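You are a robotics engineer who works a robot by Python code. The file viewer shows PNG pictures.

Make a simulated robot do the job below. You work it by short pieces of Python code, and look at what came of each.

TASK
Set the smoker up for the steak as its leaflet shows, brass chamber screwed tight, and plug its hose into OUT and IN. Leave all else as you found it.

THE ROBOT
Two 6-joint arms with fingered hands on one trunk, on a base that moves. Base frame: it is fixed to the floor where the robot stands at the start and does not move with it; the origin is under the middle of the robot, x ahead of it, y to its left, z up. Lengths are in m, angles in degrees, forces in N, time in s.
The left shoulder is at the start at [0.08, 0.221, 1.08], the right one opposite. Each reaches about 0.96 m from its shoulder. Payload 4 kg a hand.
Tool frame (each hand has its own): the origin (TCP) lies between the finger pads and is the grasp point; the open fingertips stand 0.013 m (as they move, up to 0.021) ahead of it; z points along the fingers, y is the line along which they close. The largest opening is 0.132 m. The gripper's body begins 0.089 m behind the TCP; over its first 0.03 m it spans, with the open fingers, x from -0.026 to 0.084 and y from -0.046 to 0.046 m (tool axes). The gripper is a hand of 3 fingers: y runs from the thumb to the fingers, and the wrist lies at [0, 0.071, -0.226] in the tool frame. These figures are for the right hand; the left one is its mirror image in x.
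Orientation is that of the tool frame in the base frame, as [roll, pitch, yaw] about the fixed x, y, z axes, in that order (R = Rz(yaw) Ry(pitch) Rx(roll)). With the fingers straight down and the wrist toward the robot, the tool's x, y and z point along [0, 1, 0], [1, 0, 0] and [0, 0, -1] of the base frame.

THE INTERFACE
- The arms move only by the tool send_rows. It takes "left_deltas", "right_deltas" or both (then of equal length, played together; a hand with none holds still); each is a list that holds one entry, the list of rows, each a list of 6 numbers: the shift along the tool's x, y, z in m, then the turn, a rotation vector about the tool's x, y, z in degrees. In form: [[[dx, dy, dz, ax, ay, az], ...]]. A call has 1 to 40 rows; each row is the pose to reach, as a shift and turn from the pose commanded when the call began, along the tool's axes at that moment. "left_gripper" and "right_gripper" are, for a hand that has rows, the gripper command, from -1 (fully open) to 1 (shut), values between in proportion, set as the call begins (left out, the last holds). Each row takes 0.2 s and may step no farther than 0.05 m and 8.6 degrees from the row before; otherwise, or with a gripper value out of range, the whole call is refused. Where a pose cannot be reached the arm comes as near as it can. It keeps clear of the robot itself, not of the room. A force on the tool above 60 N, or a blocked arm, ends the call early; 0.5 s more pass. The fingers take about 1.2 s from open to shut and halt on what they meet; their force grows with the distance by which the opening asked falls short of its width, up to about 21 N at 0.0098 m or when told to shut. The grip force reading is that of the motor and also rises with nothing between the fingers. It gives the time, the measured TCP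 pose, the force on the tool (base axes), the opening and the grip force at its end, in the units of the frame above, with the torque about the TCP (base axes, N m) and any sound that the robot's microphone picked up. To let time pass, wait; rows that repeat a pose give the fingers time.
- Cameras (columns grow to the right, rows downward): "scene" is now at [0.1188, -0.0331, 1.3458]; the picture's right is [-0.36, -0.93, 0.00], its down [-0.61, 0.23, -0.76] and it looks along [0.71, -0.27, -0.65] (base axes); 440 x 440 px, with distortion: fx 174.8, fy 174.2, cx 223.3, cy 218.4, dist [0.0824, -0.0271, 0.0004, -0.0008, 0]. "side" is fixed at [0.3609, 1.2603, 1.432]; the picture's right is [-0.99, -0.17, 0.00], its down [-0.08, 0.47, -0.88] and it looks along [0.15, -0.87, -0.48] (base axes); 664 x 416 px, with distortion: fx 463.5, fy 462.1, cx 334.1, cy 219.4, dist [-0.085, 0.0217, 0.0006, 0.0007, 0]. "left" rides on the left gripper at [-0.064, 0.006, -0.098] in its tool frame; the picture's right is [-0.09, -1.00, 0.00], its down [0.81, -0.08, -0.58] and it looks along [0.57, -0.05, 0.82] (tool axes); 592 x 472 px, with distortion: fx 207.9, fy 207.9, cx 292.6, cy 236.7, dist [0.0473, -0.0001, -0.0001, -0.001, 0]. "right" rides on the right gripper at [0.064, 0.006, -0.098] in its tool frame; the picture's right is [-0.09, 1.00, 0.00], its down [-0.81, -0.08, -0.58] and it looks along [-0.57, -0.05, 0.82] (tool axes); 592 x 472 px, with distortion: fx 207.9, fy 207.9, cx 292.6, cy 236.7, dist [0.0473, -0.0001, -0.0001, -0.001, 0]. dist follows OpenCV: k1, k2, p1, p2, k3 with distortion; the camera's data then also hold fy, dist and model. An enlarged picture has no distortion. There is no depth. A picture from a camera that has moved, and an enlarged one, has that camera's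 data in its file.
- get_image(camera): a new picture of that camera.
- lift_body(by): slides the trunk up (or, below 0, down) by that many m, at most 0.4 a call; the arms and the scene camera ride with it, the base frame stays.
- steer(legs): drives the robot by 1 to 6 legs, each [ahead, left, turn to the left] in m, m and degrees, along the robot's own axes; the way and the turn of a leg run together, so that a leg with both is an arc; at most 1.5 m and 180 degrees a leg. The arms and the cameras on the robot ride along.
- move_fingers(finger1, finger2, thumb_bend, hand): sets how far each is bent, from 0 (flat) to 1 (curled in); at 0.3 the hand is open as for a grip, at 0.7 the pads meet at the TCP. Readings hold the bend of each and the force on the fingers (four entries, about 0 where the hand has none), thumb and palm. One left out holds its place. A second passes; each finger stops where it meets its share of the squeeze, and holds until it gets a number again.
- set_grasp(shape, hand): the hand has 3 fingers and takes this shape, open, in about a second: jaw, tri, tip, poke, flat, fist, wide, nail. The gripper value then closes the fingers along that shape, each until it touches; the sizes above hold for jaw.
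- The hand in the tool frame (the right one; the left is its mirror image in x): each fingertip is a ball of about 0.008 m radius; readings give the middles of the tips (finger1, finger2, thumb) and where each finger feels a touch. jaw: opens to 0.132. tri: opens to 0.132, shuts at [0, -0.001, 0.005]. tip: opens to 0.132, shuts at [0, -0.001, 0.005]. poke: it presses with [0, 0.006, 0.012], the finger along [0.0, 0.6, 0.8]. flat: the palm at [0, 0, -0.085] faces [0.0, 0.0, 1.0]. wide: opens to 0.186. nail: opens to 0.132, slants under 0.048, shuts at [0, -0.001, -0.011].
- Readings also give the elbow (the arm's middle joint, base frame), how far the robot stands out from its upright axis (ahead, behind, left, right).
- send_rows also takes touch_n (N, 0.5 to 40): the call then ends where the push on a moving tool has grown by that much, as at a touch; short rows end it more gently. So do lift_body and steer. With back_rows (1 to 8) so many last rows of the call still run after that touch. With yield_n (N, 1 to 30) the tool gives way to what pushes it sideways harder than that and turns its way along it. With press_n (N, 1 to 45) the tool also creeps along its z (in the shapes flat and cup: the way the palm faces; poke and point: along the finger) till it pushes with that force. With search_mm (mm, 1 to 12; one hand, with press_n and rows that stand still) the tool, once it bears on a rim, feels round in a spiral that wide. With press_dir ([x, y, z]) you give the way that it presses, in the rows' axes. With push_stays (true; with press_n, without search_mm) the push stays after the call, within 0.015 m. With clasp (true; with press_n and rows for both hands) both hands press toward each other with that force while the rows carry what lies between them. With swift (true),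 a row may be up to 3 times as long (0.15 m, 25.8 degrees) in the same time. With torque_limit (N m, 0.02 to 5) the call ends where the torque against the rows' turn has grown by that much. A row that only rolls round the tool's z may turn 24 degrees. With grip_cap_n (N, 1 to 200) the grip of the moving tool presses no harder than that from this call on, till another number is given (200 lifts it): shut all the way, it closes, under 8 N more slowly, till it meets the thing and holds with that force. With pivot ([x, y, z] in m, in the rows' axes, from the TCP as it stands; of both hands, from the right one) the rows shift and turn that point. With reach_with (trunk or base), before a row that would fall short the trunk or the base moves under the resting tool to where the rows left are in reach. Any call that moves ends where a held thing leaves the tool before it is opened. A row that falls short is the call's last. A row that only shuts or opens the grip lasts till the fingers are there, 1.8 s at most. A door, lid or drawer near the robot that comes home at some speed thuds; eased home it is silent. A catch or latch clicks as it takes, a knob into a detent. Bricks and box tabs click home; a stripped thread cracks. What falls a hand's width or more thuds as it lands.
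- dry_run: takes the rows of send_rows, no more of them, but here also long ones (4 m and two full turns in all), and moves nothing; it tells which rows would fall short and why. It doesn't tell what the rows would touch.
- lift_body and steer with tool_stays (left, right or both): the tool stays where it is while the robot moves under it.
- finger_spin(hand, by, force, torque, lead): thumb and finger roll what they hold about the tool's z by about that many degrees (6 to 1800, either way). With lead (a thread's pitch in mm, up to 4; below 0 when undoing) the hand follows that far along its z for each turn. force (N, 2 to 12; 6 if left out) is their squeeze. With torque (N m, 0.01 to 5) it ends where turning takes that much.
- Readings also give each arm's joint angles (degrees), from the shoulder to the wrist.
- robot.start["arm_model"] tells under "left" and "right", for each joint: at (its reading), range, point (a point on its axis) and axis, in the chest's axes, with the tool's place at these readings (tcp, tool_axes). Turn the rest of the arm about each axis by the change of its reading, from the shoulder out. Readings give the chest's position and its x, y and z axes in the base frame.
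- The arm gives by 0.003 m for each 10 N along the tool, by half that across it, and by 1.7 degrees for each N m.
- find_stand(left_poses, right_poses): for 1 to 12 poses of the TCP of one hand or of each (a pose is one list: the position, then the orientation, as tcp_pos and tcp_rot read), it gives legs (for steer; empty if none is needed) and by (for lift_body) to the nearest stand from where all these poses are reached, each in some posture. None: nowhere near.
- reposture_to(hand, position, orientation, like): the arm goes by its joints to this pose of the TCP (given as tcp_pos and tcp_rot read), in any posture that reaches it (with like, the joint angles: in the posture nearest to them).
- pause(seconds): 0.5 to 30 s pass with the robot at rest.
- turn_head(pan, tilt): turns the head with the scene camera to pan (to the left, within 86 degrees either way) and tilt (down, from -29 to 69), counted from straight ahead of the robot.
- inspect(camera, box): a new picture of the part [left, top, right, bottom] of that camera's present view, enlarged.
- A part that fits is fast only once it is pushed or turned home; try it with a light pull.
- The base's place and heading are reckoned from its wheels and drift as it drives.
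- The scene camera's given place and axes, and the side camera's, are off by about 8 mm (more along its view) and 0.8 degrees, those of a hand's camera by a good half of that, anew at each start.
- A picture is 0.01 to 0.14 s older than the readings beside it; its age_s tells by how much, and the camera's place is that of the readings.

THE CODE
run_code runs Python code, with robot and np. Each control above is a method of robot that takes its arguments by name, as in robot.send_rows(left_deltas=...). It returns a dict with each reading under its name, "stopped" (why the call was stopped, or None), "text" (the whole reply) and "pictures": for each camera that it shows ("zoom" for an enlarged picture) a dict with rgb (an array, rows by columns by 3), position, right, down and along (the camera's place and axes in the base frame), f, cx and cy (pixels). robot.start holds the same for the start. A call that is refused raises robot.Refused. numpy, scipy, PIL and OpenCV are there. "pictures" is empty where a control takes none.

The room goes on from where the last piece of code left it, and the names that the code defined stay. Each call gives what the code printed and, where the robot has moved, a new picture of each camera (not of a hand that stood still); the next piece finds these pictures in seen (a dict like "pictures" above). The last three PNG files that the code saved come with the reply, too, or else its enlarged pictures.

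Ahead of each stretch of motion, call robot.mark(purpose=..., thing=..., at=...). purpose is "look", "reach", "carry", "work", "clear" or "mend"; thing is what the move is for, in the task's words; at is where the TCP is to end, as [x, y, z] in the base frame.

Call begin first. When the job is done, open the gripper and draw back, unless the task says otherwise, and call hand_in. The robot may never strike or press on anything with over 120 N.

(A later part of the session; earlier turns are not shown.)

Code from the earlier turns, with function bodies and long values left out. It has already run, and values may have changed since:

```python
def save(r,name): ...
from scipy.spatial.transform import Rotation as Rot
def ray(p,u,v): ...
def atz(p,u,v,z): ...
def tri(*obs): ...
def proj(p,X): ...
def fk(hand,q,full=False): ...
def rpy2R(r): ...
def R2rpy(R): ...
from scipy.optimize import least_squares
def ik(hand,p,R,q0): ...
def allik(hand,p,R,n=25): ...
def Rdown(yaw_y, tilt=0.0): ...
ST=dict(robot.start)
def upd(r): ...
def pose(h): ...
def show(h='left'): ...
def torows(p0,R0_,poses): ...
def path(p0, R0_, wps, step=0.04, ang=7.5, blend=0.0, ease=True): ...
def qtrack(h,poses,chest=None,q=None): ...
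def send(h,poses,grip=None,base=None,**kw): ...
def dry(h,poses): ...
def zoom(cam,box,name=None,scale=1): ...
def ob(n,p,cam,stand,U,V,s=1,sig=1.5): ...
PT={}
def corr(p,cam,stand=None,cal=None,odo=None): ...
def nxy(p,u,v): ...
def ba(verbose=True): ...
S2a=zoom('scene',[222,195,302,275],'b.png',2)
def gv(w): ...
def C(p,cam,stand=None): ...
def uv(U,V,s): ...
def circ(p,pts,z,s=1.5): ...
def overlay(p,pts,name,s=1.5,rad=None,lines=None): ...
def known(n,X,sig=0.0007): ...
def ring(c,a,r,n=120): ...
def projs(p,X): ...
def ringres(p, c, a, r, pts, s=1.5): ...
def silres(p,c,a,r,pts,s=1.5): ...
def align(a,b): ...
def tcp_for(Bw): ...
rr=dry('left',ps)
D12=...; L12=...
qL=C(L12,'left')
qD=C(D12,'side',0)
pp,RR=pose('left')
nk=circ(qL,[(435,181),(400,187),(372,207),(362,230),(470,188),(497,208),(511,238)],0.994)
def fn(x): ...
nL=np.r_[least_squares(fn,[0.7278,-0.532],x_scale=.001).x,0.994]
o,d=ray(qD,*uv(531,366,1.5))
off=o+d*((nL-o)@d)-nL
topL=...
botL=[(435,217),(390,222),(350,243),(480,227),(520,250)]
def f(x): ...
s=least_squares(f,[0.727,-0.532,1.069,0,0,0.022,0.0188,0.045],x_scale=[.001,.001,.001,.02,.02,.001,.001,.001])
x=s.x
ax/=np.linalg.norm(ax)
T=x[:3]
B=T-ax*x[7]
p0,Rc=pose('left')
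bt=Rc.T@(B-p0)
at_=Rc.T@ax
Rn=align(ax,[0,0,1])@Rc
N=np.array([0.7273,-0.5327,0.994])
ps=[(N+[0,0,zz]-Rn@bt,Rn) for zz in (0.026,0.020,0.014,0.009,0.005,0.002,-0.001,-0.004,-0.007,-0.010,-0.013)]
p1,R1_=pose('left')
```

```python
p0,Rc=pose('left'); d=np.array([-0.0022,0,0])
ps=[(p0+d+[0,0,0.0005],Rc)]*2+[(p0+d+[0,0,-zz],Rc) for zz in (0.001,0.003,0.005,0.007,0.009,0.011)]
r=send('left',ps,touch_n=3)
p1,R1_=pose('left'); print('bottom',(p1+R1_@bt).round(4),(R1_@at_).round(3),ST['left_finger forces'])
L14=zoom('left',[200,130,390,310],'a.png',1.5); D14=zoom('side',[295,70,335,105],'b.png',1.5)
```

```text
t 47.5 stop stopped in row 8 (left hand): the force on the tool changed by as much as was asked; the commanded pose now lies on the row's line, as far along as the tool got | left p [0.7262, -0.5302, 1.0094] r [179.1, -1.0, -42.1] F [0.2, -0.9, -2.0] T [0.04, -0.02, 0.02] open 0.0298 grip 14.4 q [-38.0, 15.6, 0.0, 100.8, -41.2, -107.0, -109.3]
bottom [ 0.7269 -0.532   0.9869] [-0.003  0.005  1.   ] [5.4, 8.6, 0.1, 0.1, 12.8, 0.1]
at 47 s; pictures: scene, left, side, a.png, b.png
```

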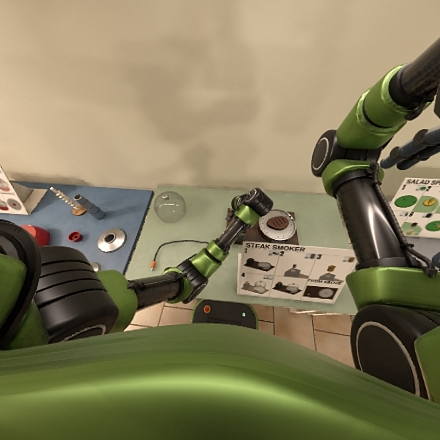

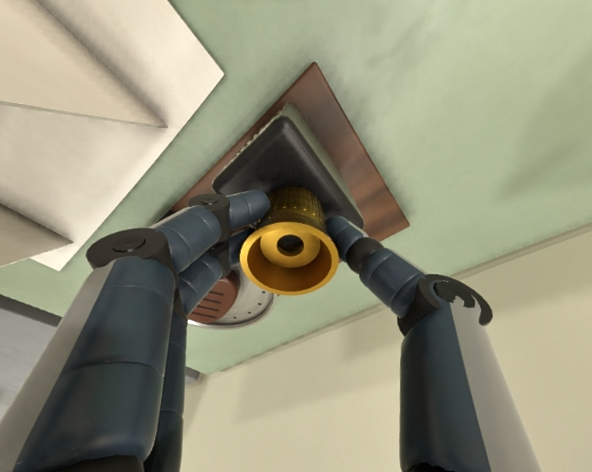

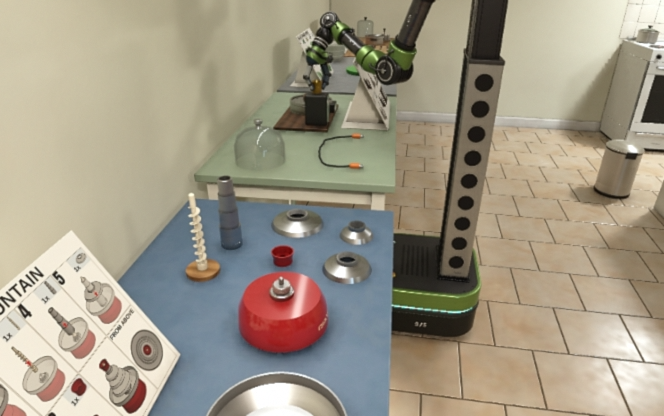

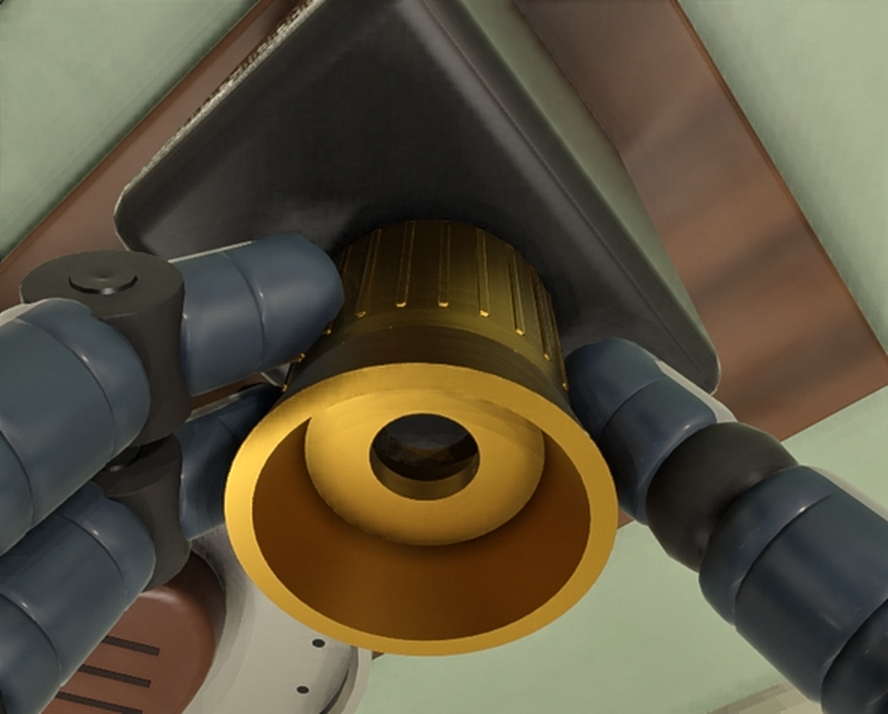

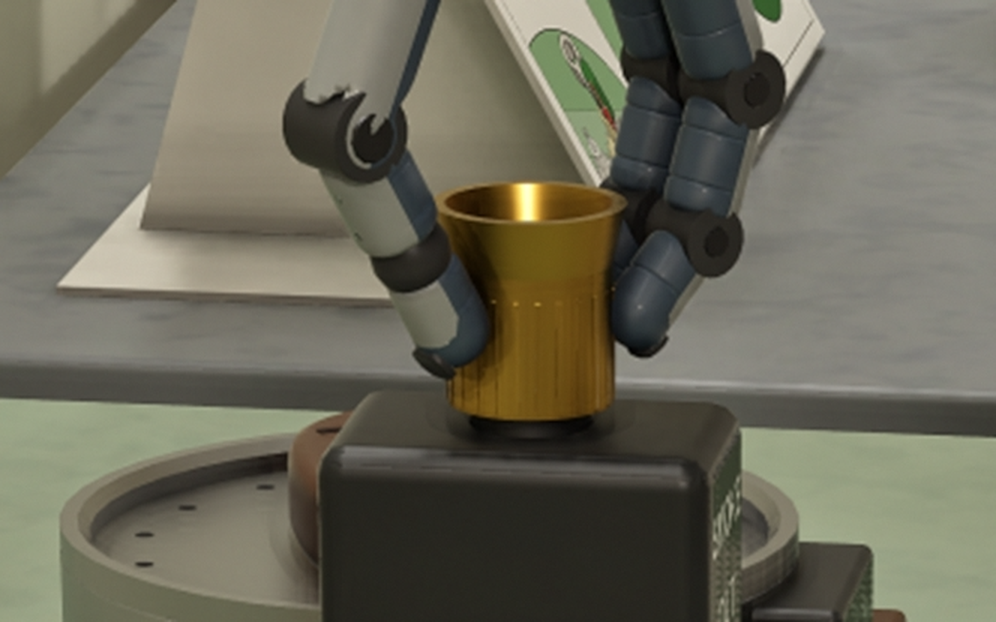

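```python
robot.mark(purpose='work',thing='brass chamber',at=[0.7265,-0.531,1.005])
def turnposes(p0,Rc,cen,degs,dz=0.):
    out=[]
    for a_ in degs:
        Rz=Rot.from_rotvec([0,0,-np.radians(a_)]).as_matrix(); out.append((cen+Rz@(p0-cen)+[0,0,dz*a_/360],Rz@Rc))
    return out
p0,Rc=pose('left'); cen=p0+Rc@np.array([0.0014,0.0008,0.005])
ps=turnposes(p0,Rc,cen,np.arange(1,10)*8.)
print(qtrack('left',ps)[-1]); rr=dry('left',ps)
if 'every row' in rr['text']:
    r=send('left',ps,press_n=4,torque_limit=0.3); print([l for l in r['text'].split('\n') if 'allow' in l or 'sound' in l or 'press' in l],ST['left_finger forces'])
    L15=zoom('left',[200,130,390,310],'a.png',1.5); D15=zoom('side',[295,70,335,105],'b.png',1.5)
```

```text
([-31, 8, 111, -5, -80, -172], np.float64(0.026))
every row is in reach
left fingertips at the last pose, as now bent (base frame): [[0.714, -0.51, 1.005], [0.702, -0.531, 1.005], [0.75, -0.539, 1.005]]
t 49.8 stop None | left p [0.7289, -0.531, 1.0094] r [179.5, -1.1, -112.7] F [5.6, 0.7, 2.6] T [-0.02, -0.04, 0.08] open 0.0296 grip 14.0 q [-30.5, 8.1, 0.0, 110.8, -4.4, -79.4, -172.3]
["left joints allow a turn about the tool's z of: [0.0, -80.0]"] [5.8, 7.7, 0.0, 0.0, 16.4, 0.1]
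at 50 s; pictures: scene, left, side, a.png, b.png
```

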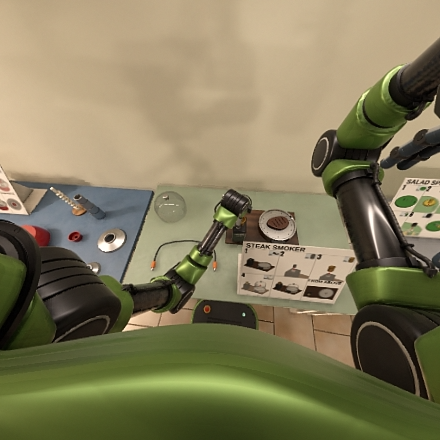

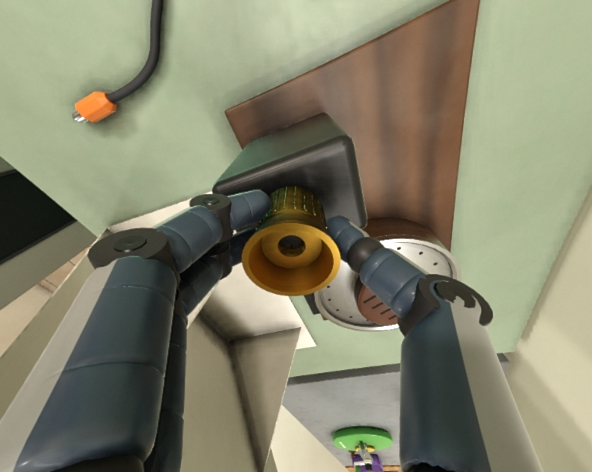

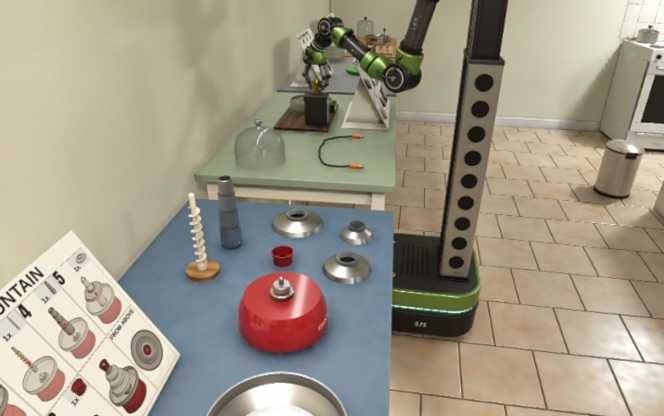

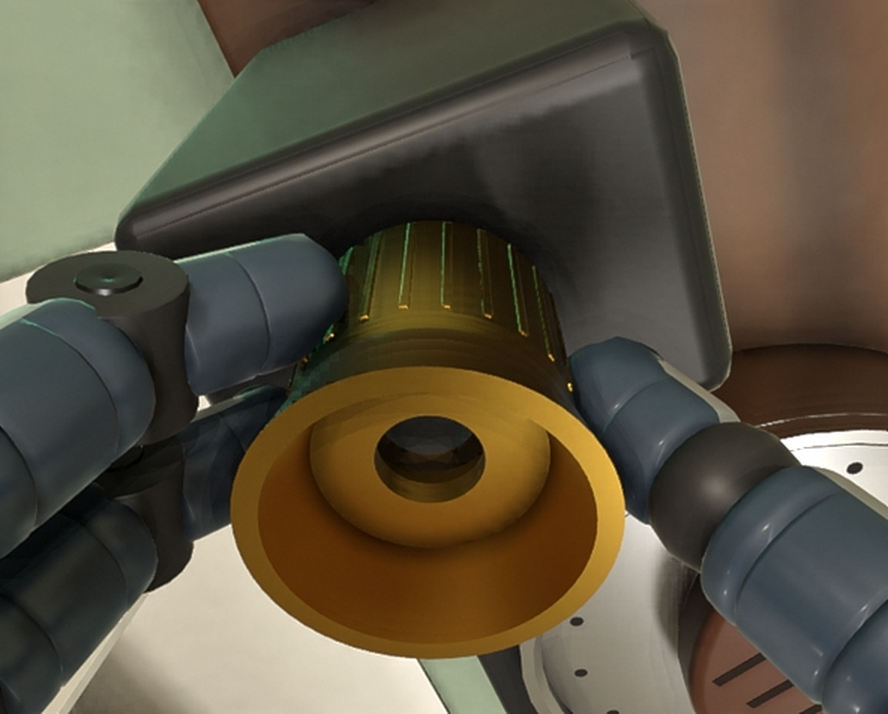

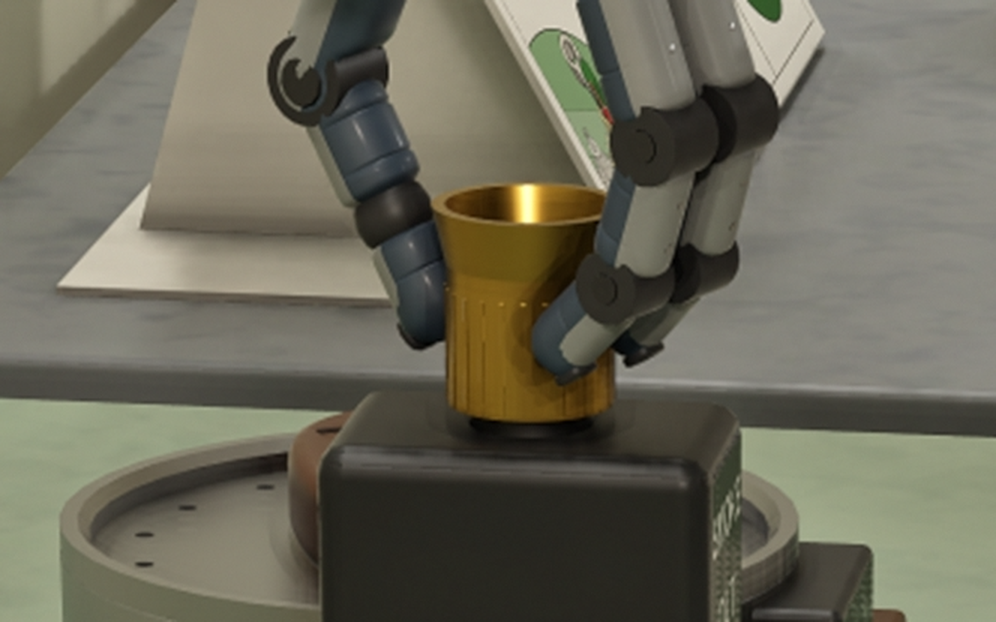

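```python
p0,Rc=pose('left'); cen=p0+Rc@np.array([0.0014,0.0008,0.005]); print(cen)
Rs=Rdown(-128); A=np.array([0.7275,-0.5320]); Pt=np.r_[A,p0[2]]-Rs@np.array([0.0008,0.0008,0])
ps=[(p0,Rc)]+path(p0,Rc,[(Pt,Rs)],ang=8.4,ease=False)
print(qtrack('left',ps)[-1])
r=send('left',ps,grip=gv(0.046))
r=upd(robot.finger_spin(hand='left',by=360,force=10,torque=0.3,lead=2.5)); show(); print(r['text'][:200]); print(r['text'][-700:])
L16=zoom('left',[200,130,390,310],'a.png',1.5); D16=zoom('side',[295,70,335,105],'b.png',1.5)
```

```text
[ 0.72754459 -0.53205419  1.00443497]
([-38, 17, 98, -43, -110, -106], np.float64(0.0))
t 54.5 stop None | left p [0.7266, -0.5306, 1.0076] r [-179.9, 0.3, -38.9] F [-0.7, 0.2, 1.0] T [0.0, 0.04, 0.0] open 0.0464 grip 0.0 q [-38.5, 16.7, 0.0, 98.7, -43.0, -109.2, -107.0]
t 115.3 stop None | left p [0.7284, -0.5332, 1.0039] r [179.1, 0.3, -89.0] F [0.2, 1.0, 1.0] T [0.05, -0.02, -0.01] open 0.0415 grip 0.1 q [-35.0, 9.9, 0.0, 107.7, -22.4, -84.8, -148.2]
t: 115.3
left_tcp_pos: [0.7284, -0.5332, 1.0039]
left_tcp_rot: [179.1, 0.3, -89.0]
left_wrist_force: [0.2, 1.0, 1.0]
left_mean force: [0.18, -0.3, -0.28]
left_ft_torque: [0.05, -0.02, -0.01]
left_open
23]
right_ft_torque: [-0.02, 0.01, 0.0]
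right_opening: 0.1318
right_finger_force: 0.0
right_shape: jaw
right_bend: [0.3, 0.3, 0.3]
right_finger forces: [0.0, 0.1, 0.0, 0.0, 0.0, 0.1]
right_fingertips: [[0.0116, 0.0734, 0.0048], [-0.0121, 0.0742, 0.005], [0.0001, -0.0755, 0.0032]]
right_joint angles: [-0.7, 78.4, 0.0, 129.5, -0.5, 112.1, 0.4]
right_elbow: [0.6868, -0.7296, 1.4332]
trunk travel left (down, up): [-0.723, 0.117]
robot x, y, heading: [0.2299, -0.5102, -0.6]
stands out: [0.566, 0.29, 0.32, 0.294]
chest position: [0.2361, -0.5119, 1.4694]
chest axes: [[1.0, -0.0074, -0.0025], [0.0074, 1.0, 0.0005], [0.0025, -0.0005, 1.0]]
head pan, tilt: [8.0, 60.0]
fingers rolled: 290.0
strokes: 9
at 115 s; pictures: scene, left, side, a.png, b.png
```

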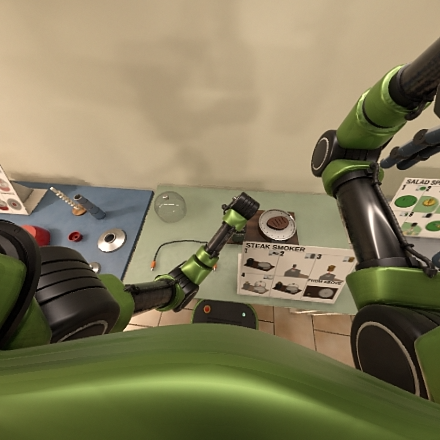

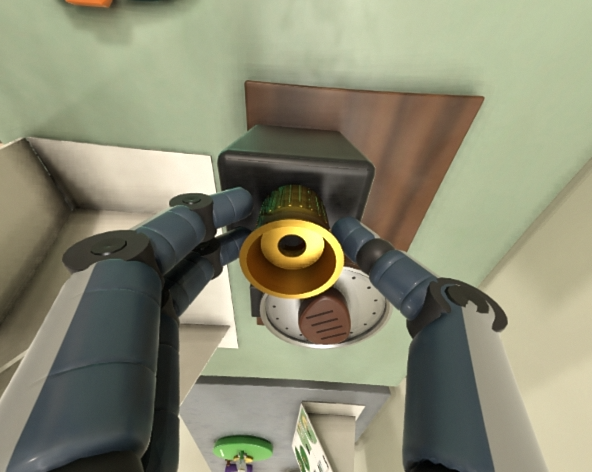

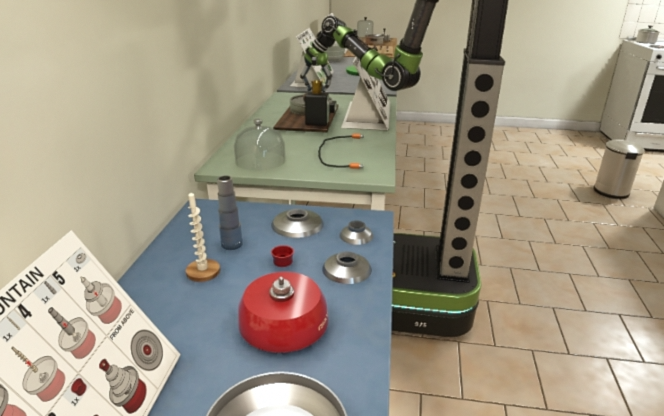

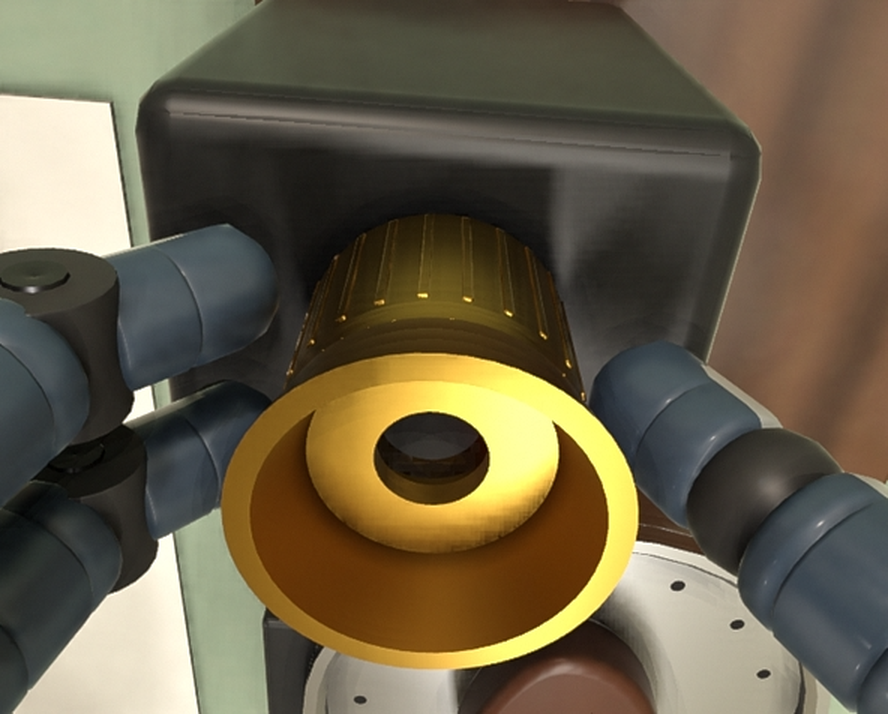

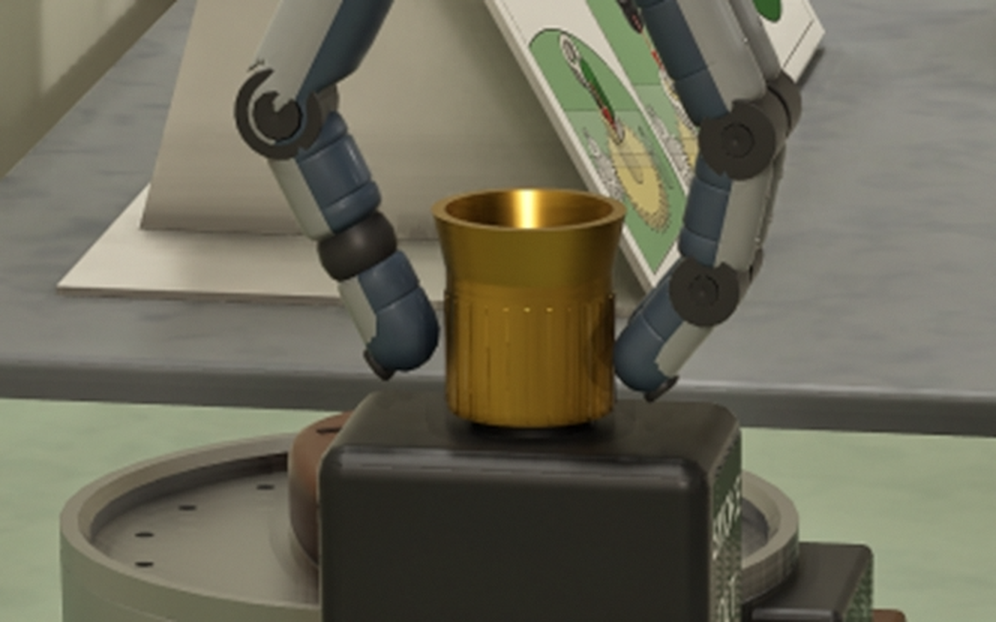

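```python
A=np.array([0.7277,-0.5322]); ZS=1.0075; TOT=360.
def heading(R): 
    h=np.degrees(np.arctan2(R[1,1],R[0,1])); return h-360 if h>90 else h
def stroke(tl=0.25,cap=14,n=6,h0=-128,h1=-199):
    global TOT
    p0,Rc=pose('left'); h=heading(Rc); P=np.r_[A,ZS]
    k=int(np.ceil(abs(h0-h)/19))
    ps=[(P,Rdown(h))]+[(P,Rdown(x)) for x in np.linspace(h,h0,k+1)[1:]]
    r=upd(robot.send_rows(left_deltas=[torows(p0,Rc,ps)],left_gripper=gv(0.045)))
    if r['stopped']: show(); return False
    p0,Rc=pose('left'); ha=heading(Rc)
    rows=[[0,0,0,0,0,0]]*2+[[0,0,0,0,0,float(x)] for x in np.linspace(0,ha-h1,n+1)[1:]]
    r=upd(robot.send_rows(left_deltas=[rows],left_gripper=1.0,grip_cap_n=cap,torque_limit=tl))
    TOT+=ha-heading(pose('left')[1]); show(); print('   total',round(TOT),[l for l in r['text'].split('\n') if 'sound' in l or 'heard' in l])
    return not r['stopped']
for i in range(4):
    if not stroke(): break
L17=zoom('left',[200,130,390,310],'a.png',1.5); D17=zoom('side',[295,70,335,105],'b.png',1.5)
```

```text
t 119.3 stop None | left p [0.7289, -0.5319, 1.0061] r [-180.0, 0.4, -109.4] F [2.1, -0.1, 0.6] T [-0.01, -0.03, 0.03] open 0.0322 grip 13.8 q [-32.3, 7.9, 0.0, 110.6, -9.1, -79.2, -168.3]
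   total 432 []
t 123.8 stop None | left p [0.7274, -0.5306, 1.0076] r [179.9, -0.1, -109.0] F [0.7, 1.8, 0.3] T [0.04, 0.04, 0.02] open 0.032 grip 12.0 q [-32.0, 7.9, 0.0, 110.9, -8.6, -79.6, -168.0]
   total 503 []
t 128.1 stop None | left p [0.7266, -0.5329, 1.0074] r [-179.9, 0.2, -109.3] F [-0.6, 0.6, 0.2] T [0.02, 0.05, 0.01] open 0.0307 grip 9.7 q [-32.3, 7.7, 0.0, 111.1, -8.9, -79.5, -168.2]
   total 574 []
t 132.5 stop None | left p [0.7278, -0.5333, 1.0085] r [-179.9, -0.2, -108.8] F [0.1, 0.9, -1.0] T [0.04, 0.01, 0.01] open 0.0311 grip 10.4 q [-32.1, 7.8, 0.0, 111.0, -8.8, -79.4, -167.8]
   total 645 []
at 133 s; pictures: scene, left, side, a.png, b.png
```

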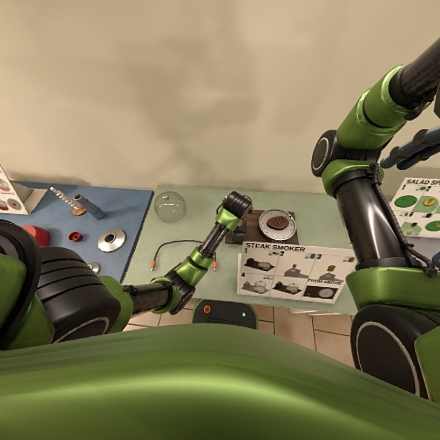

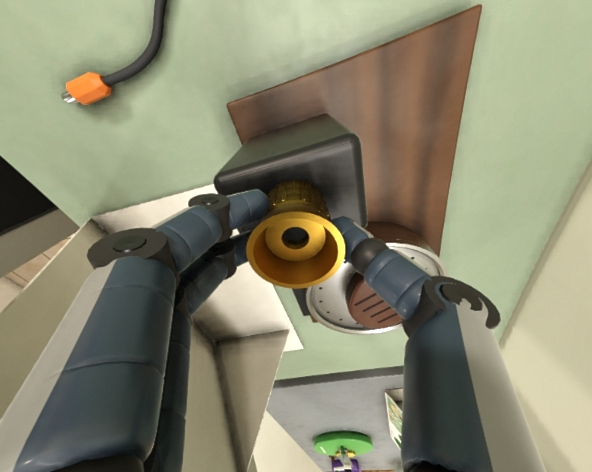

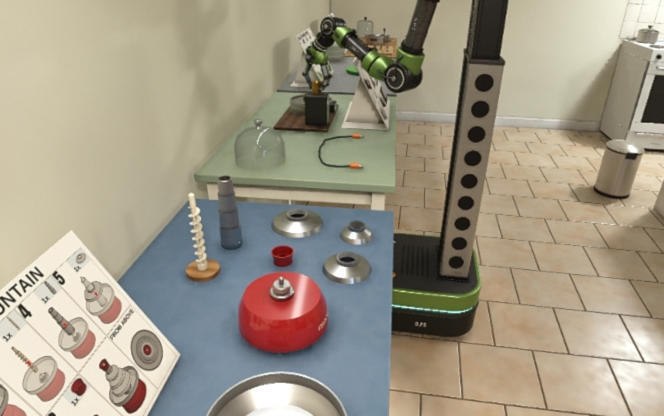

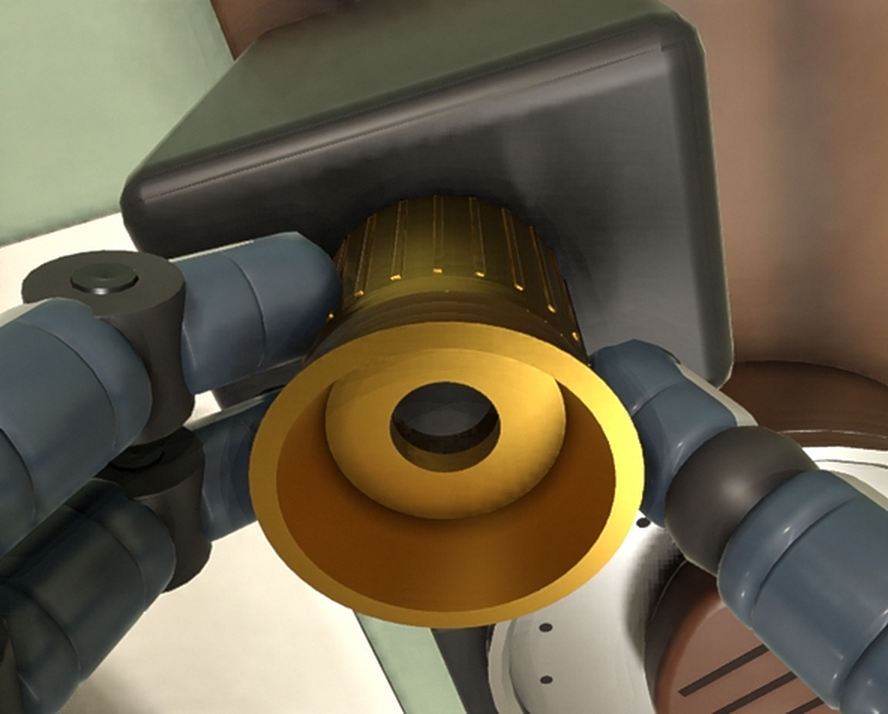

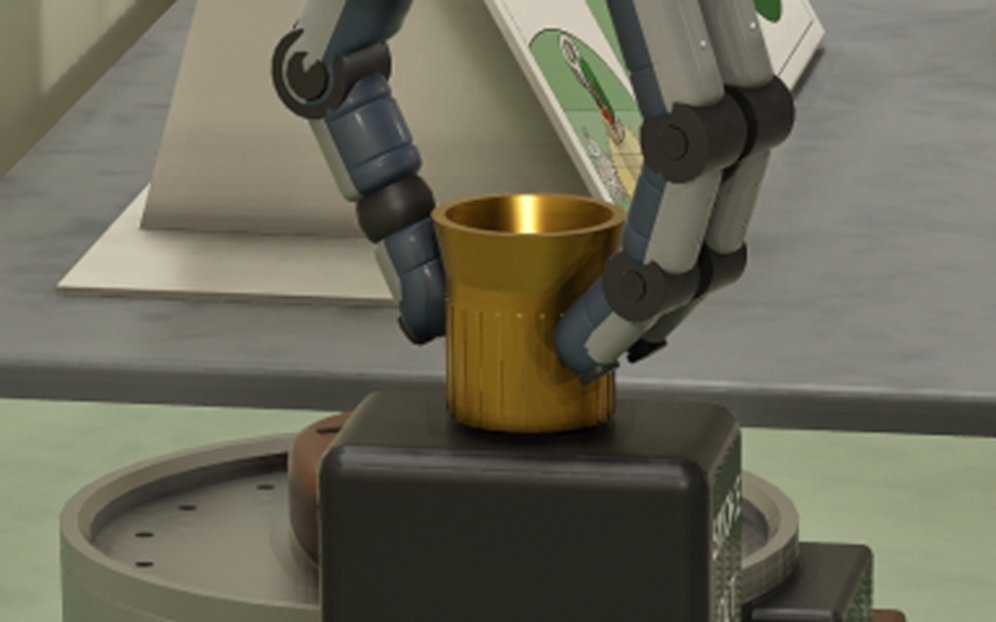

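```python
def brass_top():
    p=zoom('side',[295,70,335,105]); im=np.asarray(p['rgb']).astype(float)
    y=(im[...,0]-im[...,2])/(im.sum(2)+1)
    col=y[100:310,335:372].mean(1); i=np.argmax(col>0.22); j=len(col)-1-np.argmax(col[::-1]>0.22)
    return 100+i,100+j
print(brass_top()); ZS=1.0065
for i in range(8):
    ok=stroke(); print('   edges',brass_top())
    if not ok: break
L17=zoom('left',[200,130,390,310],'a.png',1.5); D17=zoom('side',[295,70,335,105],'b.png',1.5)
```

```text
(np.int64(130), np.int64(290))
t 137.1 stop None | left p [0.7279, -0.534, 1.0056] r [179.8, 0.2, -108.9] F [0.4, -1.4, -0.5] T [0.04, 0.04, 0.09] open 0.0311 grip 13.9 q [-32.0, 8.0, 0.0, 110.3, -8.8, -79.3, -168.0]
   total 716 []
   edges (np.int64(131), np.int64(290))
t 141.3 stop None | left p [0.7284, -0.5322, 1.007] r [-179.8, -0.4, -109.1] F [4.1, -1.8, 0.4] T [0.03, 0.06, 0.02] open 0.0292 grip 14.1 q [-31.7, 7.6, 0.0, 110.9, -8.4, -79.0, -168.2]
   total 787 []
   edges (np.int64(132), np.int64(292))
t 145.5 stop None | left p [0.7275, -0.5303, 1.0077] r [-179.8, 0.1, -109.1] F [3.2, -2.1, -0.9] T [0.02, 0.03, 0.02] open 0.0303 grip 13.7 q [-31.9, 7.5, 0.0, 111.1, -8.8, -79.0, -168.2]
   total 858 []
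   edges (np.int64(132), np.int64(292))
t 149.7 stop None | left p [0.7287, -0.5336, 1.0064] r [179.7, -0.1, -109.0] F [4.1, 0.0, -0.2] T [0.0, -0.02, 0.01] open 0.0311 grip 14.2 q [-31.9, 8.0, 0.0, 110.5, -8.5, -79.5, -168.2]
   total 929 []
   edges (np.int64(133), np.int64(294))
t 153.9 stop None | left p [0.7289, -0.5296, 1.0052] r [180.0, 0.4, -108.7] F [5.0, 1.4, -0.4] T [0.0, 0.02, 0.04] open 0.0306 grip 14.0 q [-32.1, 7.6, 0.0, 110.8, -9.3, -79.2, -168.0]
   total 1000 []
   edges (np.int64(134), np.int64(295))
t 158.3 stop None | left p [0.7252, -0.5316, 1.0074] r [-179.9, -0.1, -109.2] F [-1.2, 4.5, 0.4] T [0.03, 0.09, 0.03] open 0.0317 grip 13.8 q [-32.1, 7.5, 0.0, 111.2, -8.6, -79.2, -168.1]
   total 1071 []
   edges (np.int64(135), np.int64(296))
t 162.8 stop stopped in row 8 (left hand): the torque grew by the amount asked; the commanded pose is now the measured one | left p [0.7278, -0.5336, 1.006] r [179.6, 0.2, -92.0] F [-1.1, 0.6, 0.8] T [0.0, 0.05, -0.06] open 0.0294 grip 13.5 q [-34.8, 9.3, 0.0, 108.8, -20.8, -83.7, -150.9]
   total 1125 []
   edges (np.int64(135), np.int64(295))
at 163 s; pictures: scene, left, side, a.png, b.png
```

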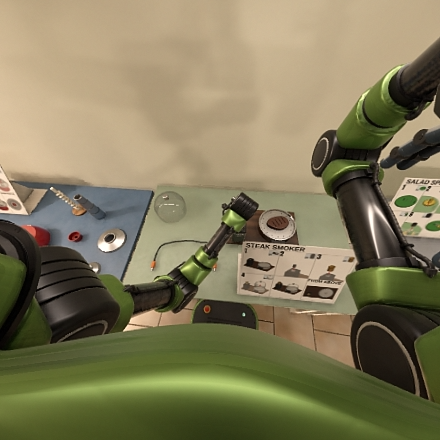

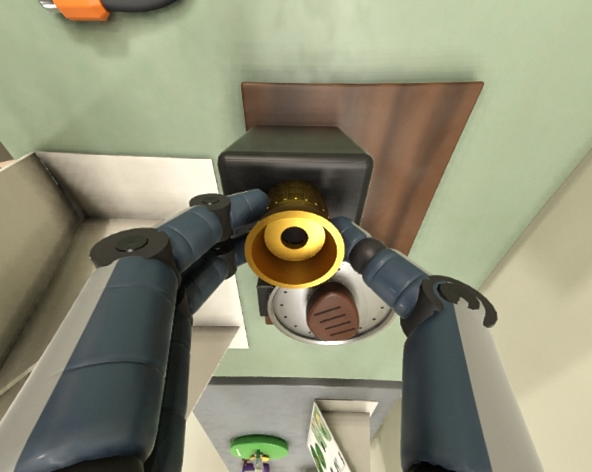

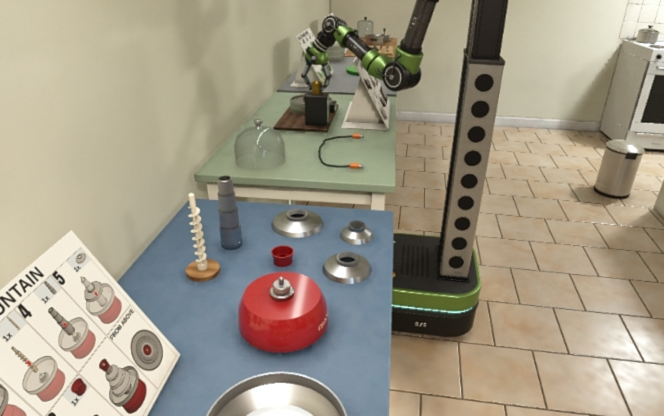

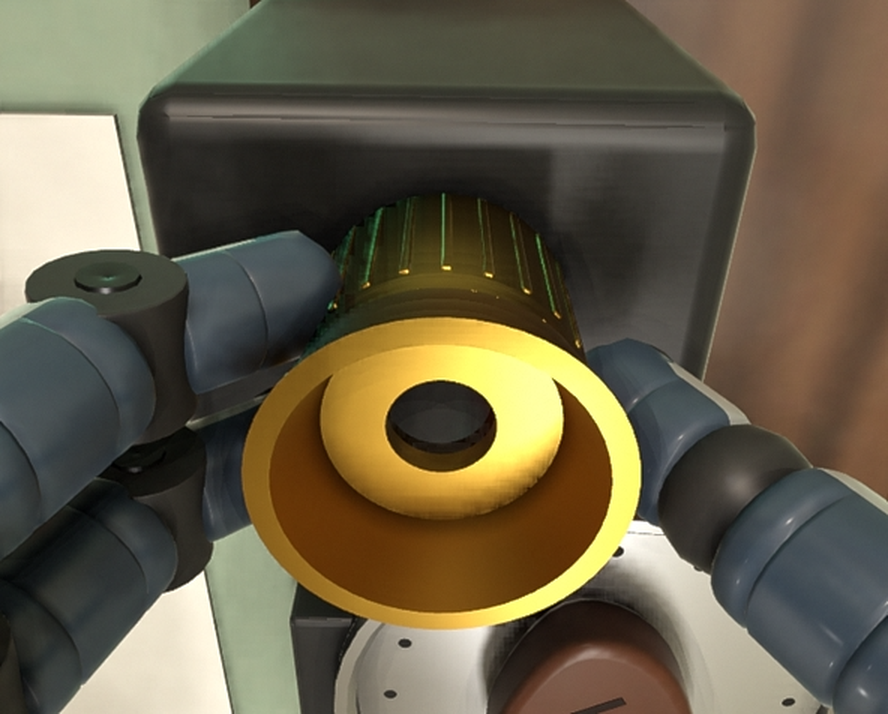

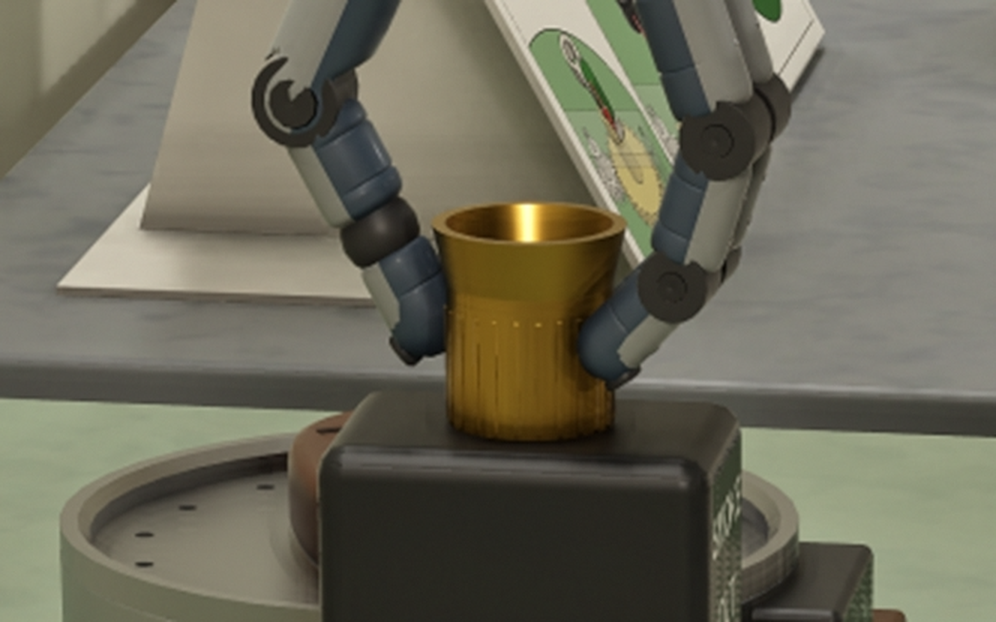

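```python
rows=[[0,0,0,0,0,0]]+[[0,0,0,0,0,float(x)] for x in np.arange(1,11)*1.5]
r=upd(robot.send_rows(left_deltas=[rows],left_gripper=1.0,grip_cap_n=22,torque_limit=0.45)); show(); print(ST['left_finger forces'],[l for l in r['text'].split('\n') if 'sound' in l or 'heard' in l])
L18=zoom('left',[200,130,390,310],'a.png',1.5); D18=zoom('side',[295,70,335,105],'b.png',1.5)
```

```text
t 164.5 stop stopped in row 6 (left hand): the torque grew by the amount asked; the commanded pose is now the measured one | left p [0.7275, -0.5336, 1.0058] r [179.5, 0.2, -96.6] F [0.9, -0.9, 0.9] T [0.0, -0.03, 0.39] open 0.0297 grip 21.2 q [-34.2, 8.9, 0.0, 109.2, -17.9, -82.4, -155.4]
[10.0, 13.5, 0.1, 0.0, 21.7, 0.1] []
at 165 s; pictures: scene, left, side, a.png, b.png
```

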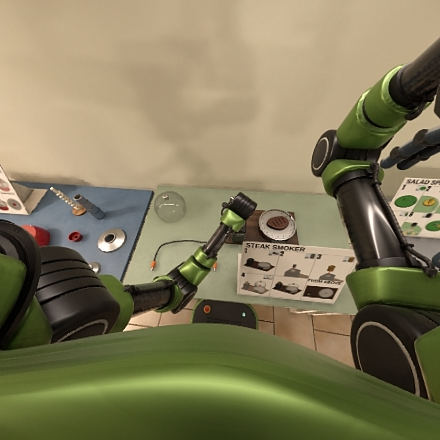

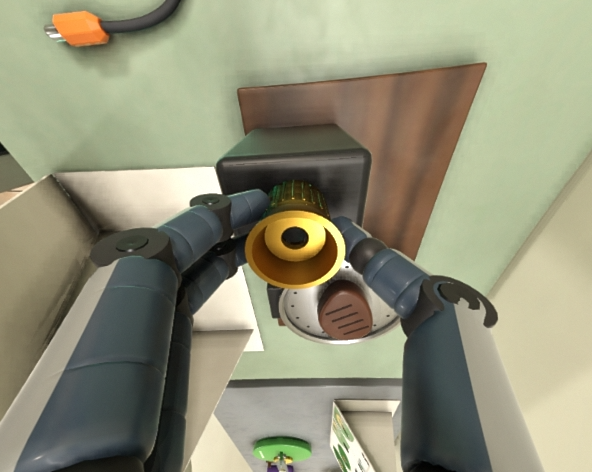

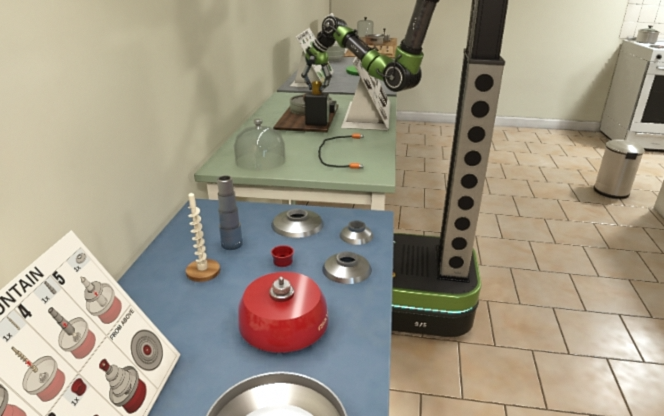

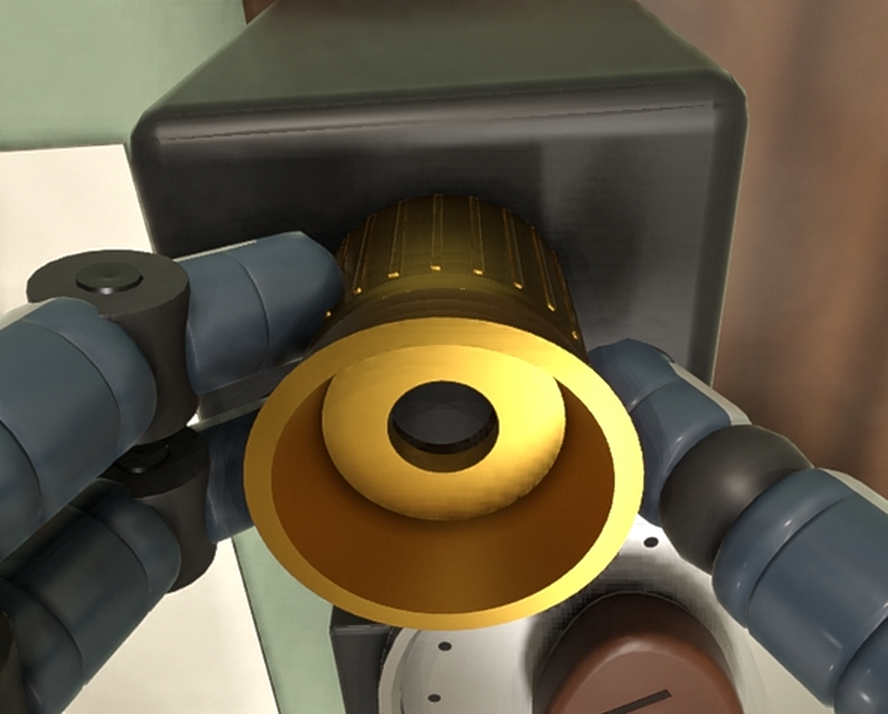

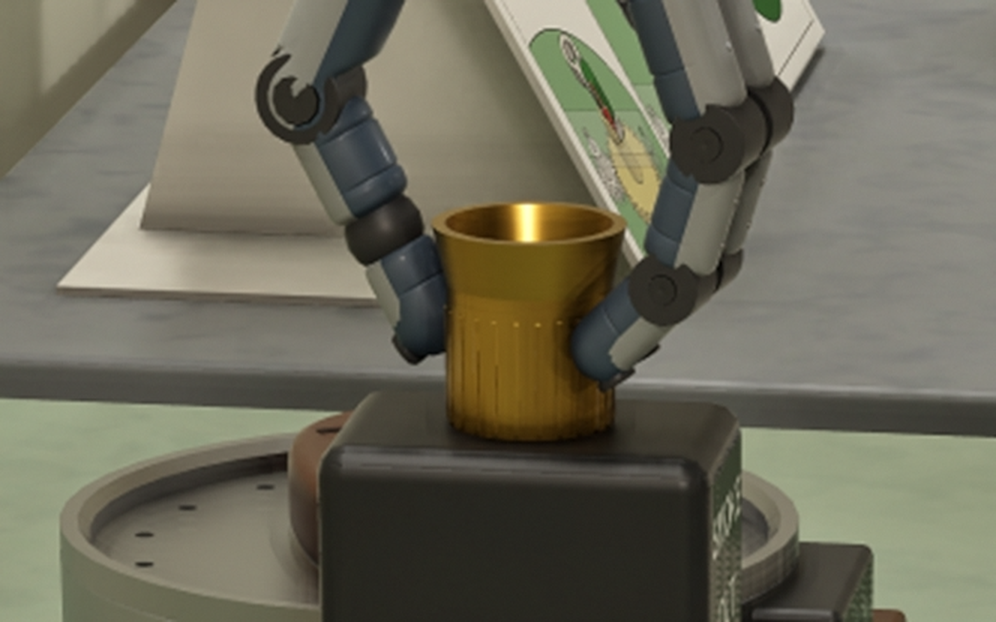

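```python
L18f=seen['left']
L18p=zoom('left',[250,265,410,360],'a.png',1.5)
D18p=zoom('side',[285,85,350,130],'b.png',1.5)
R18=zoom('right',[345,65,415,125],'c.png',1.5)
```

```text
at 165 s; pictures: a.png, b.png, c.png
```

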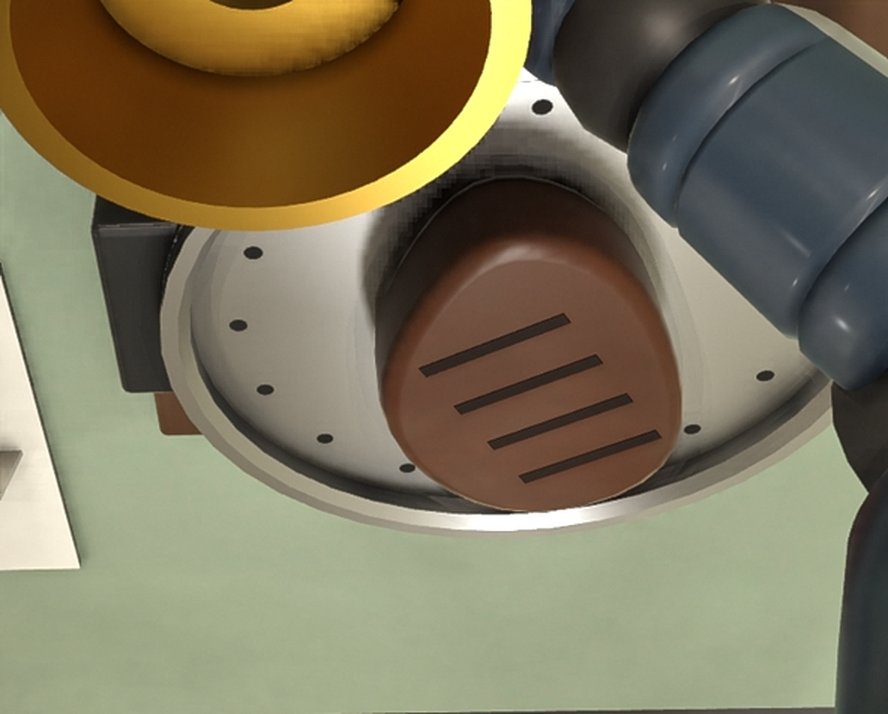

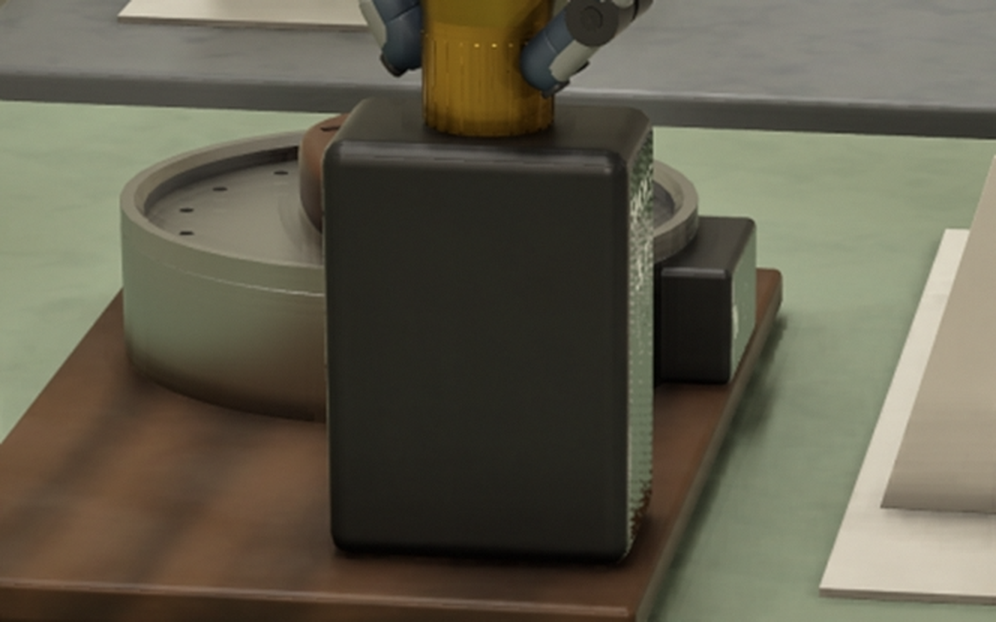

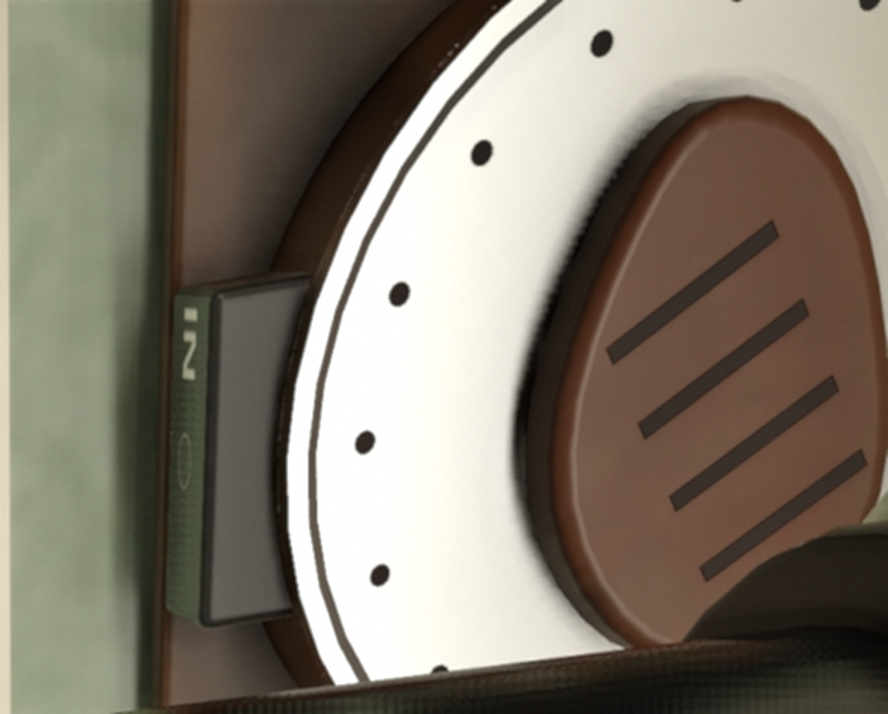

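```python
for n,(U,V) in zip(['h5','h7','h8','h9','h10','h11','h12','h13','h14'],[(619,462),(729,427),(758,384),(763,331),(745,279),(707,234),(654,203),(596,190),(540,196)]):
    X=atz(C(S2a,'scene'),*uv(U,V,2),0.9); print(n,X.round(4),((proj(C(L18p,'left'),X)+.5)*1.5).round(0),((proj(C(D18p,'side',0),X)+.5)*1.5).round(0))
for n in ['h0','h1','h2','h3','h4','h6','hm1']:
    X=PT[n]; print(n,X.round(4),((proj(C(L18p,'left'),X)+.5)*1.5).round(0),((proj(C(D18p,'side',0),X)+.5)*1.5).round(0))
```

```text
h5 [ 0.7201 -0.7328  0.9   ] [236. 321.] [640. 226.]
h7 [ 0.7442 -0.7841  0.9   ] [323. 434.] [596. 183.]
h8 [ 0.7685 -0.799   0.9   ] [404. 463.] [533. 169.]
h9 [ 0.7974 -0.8033  0.9   ] [501. 471.] [451. 162.]
h10 [ 0.8253 -0.7966  0.9   ] [598. 458.] [365. 163.]
h11 [ 0.8488 -0.7797  0.9   ] [690. 424.] [286. 172.]
h12 [ 0.8638 -0.7545  0.9   ] [763. 370.] [224. 189.]
h13 [ 0.868  -0.7261  0.9   ] [805. 302.] [191. 210.]
h14 [ 0.861  -0.6983  0.9   ] [805. 229.] [192. 232.]
h0 [ 0.8154 -0.6587  0.9068] [654. 133.] [301. 250.]
h1 [ 0.7881 -0.6544  0.9052] [532. 114.] [383. 263.]
h2 [ 0.7591 -0.661   0.9073] [401. 143.] [477. 255.]
h3 [ 0.7368 -0.678   0.906 ] [301. 193.] [557. 249.]
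h4 [ 0.7218 -0.7025  0.9062] [239. 263.] [618. 231.]
h6 [ 0.7241 -0.7587  0.9063] [252. 401.] [642. 186.]
hm1 [ 0.8402 -0.6739  0.9061] [750. 178.] [236. 236.]
at 165 s; pictures: none, as the robot has not moved
```

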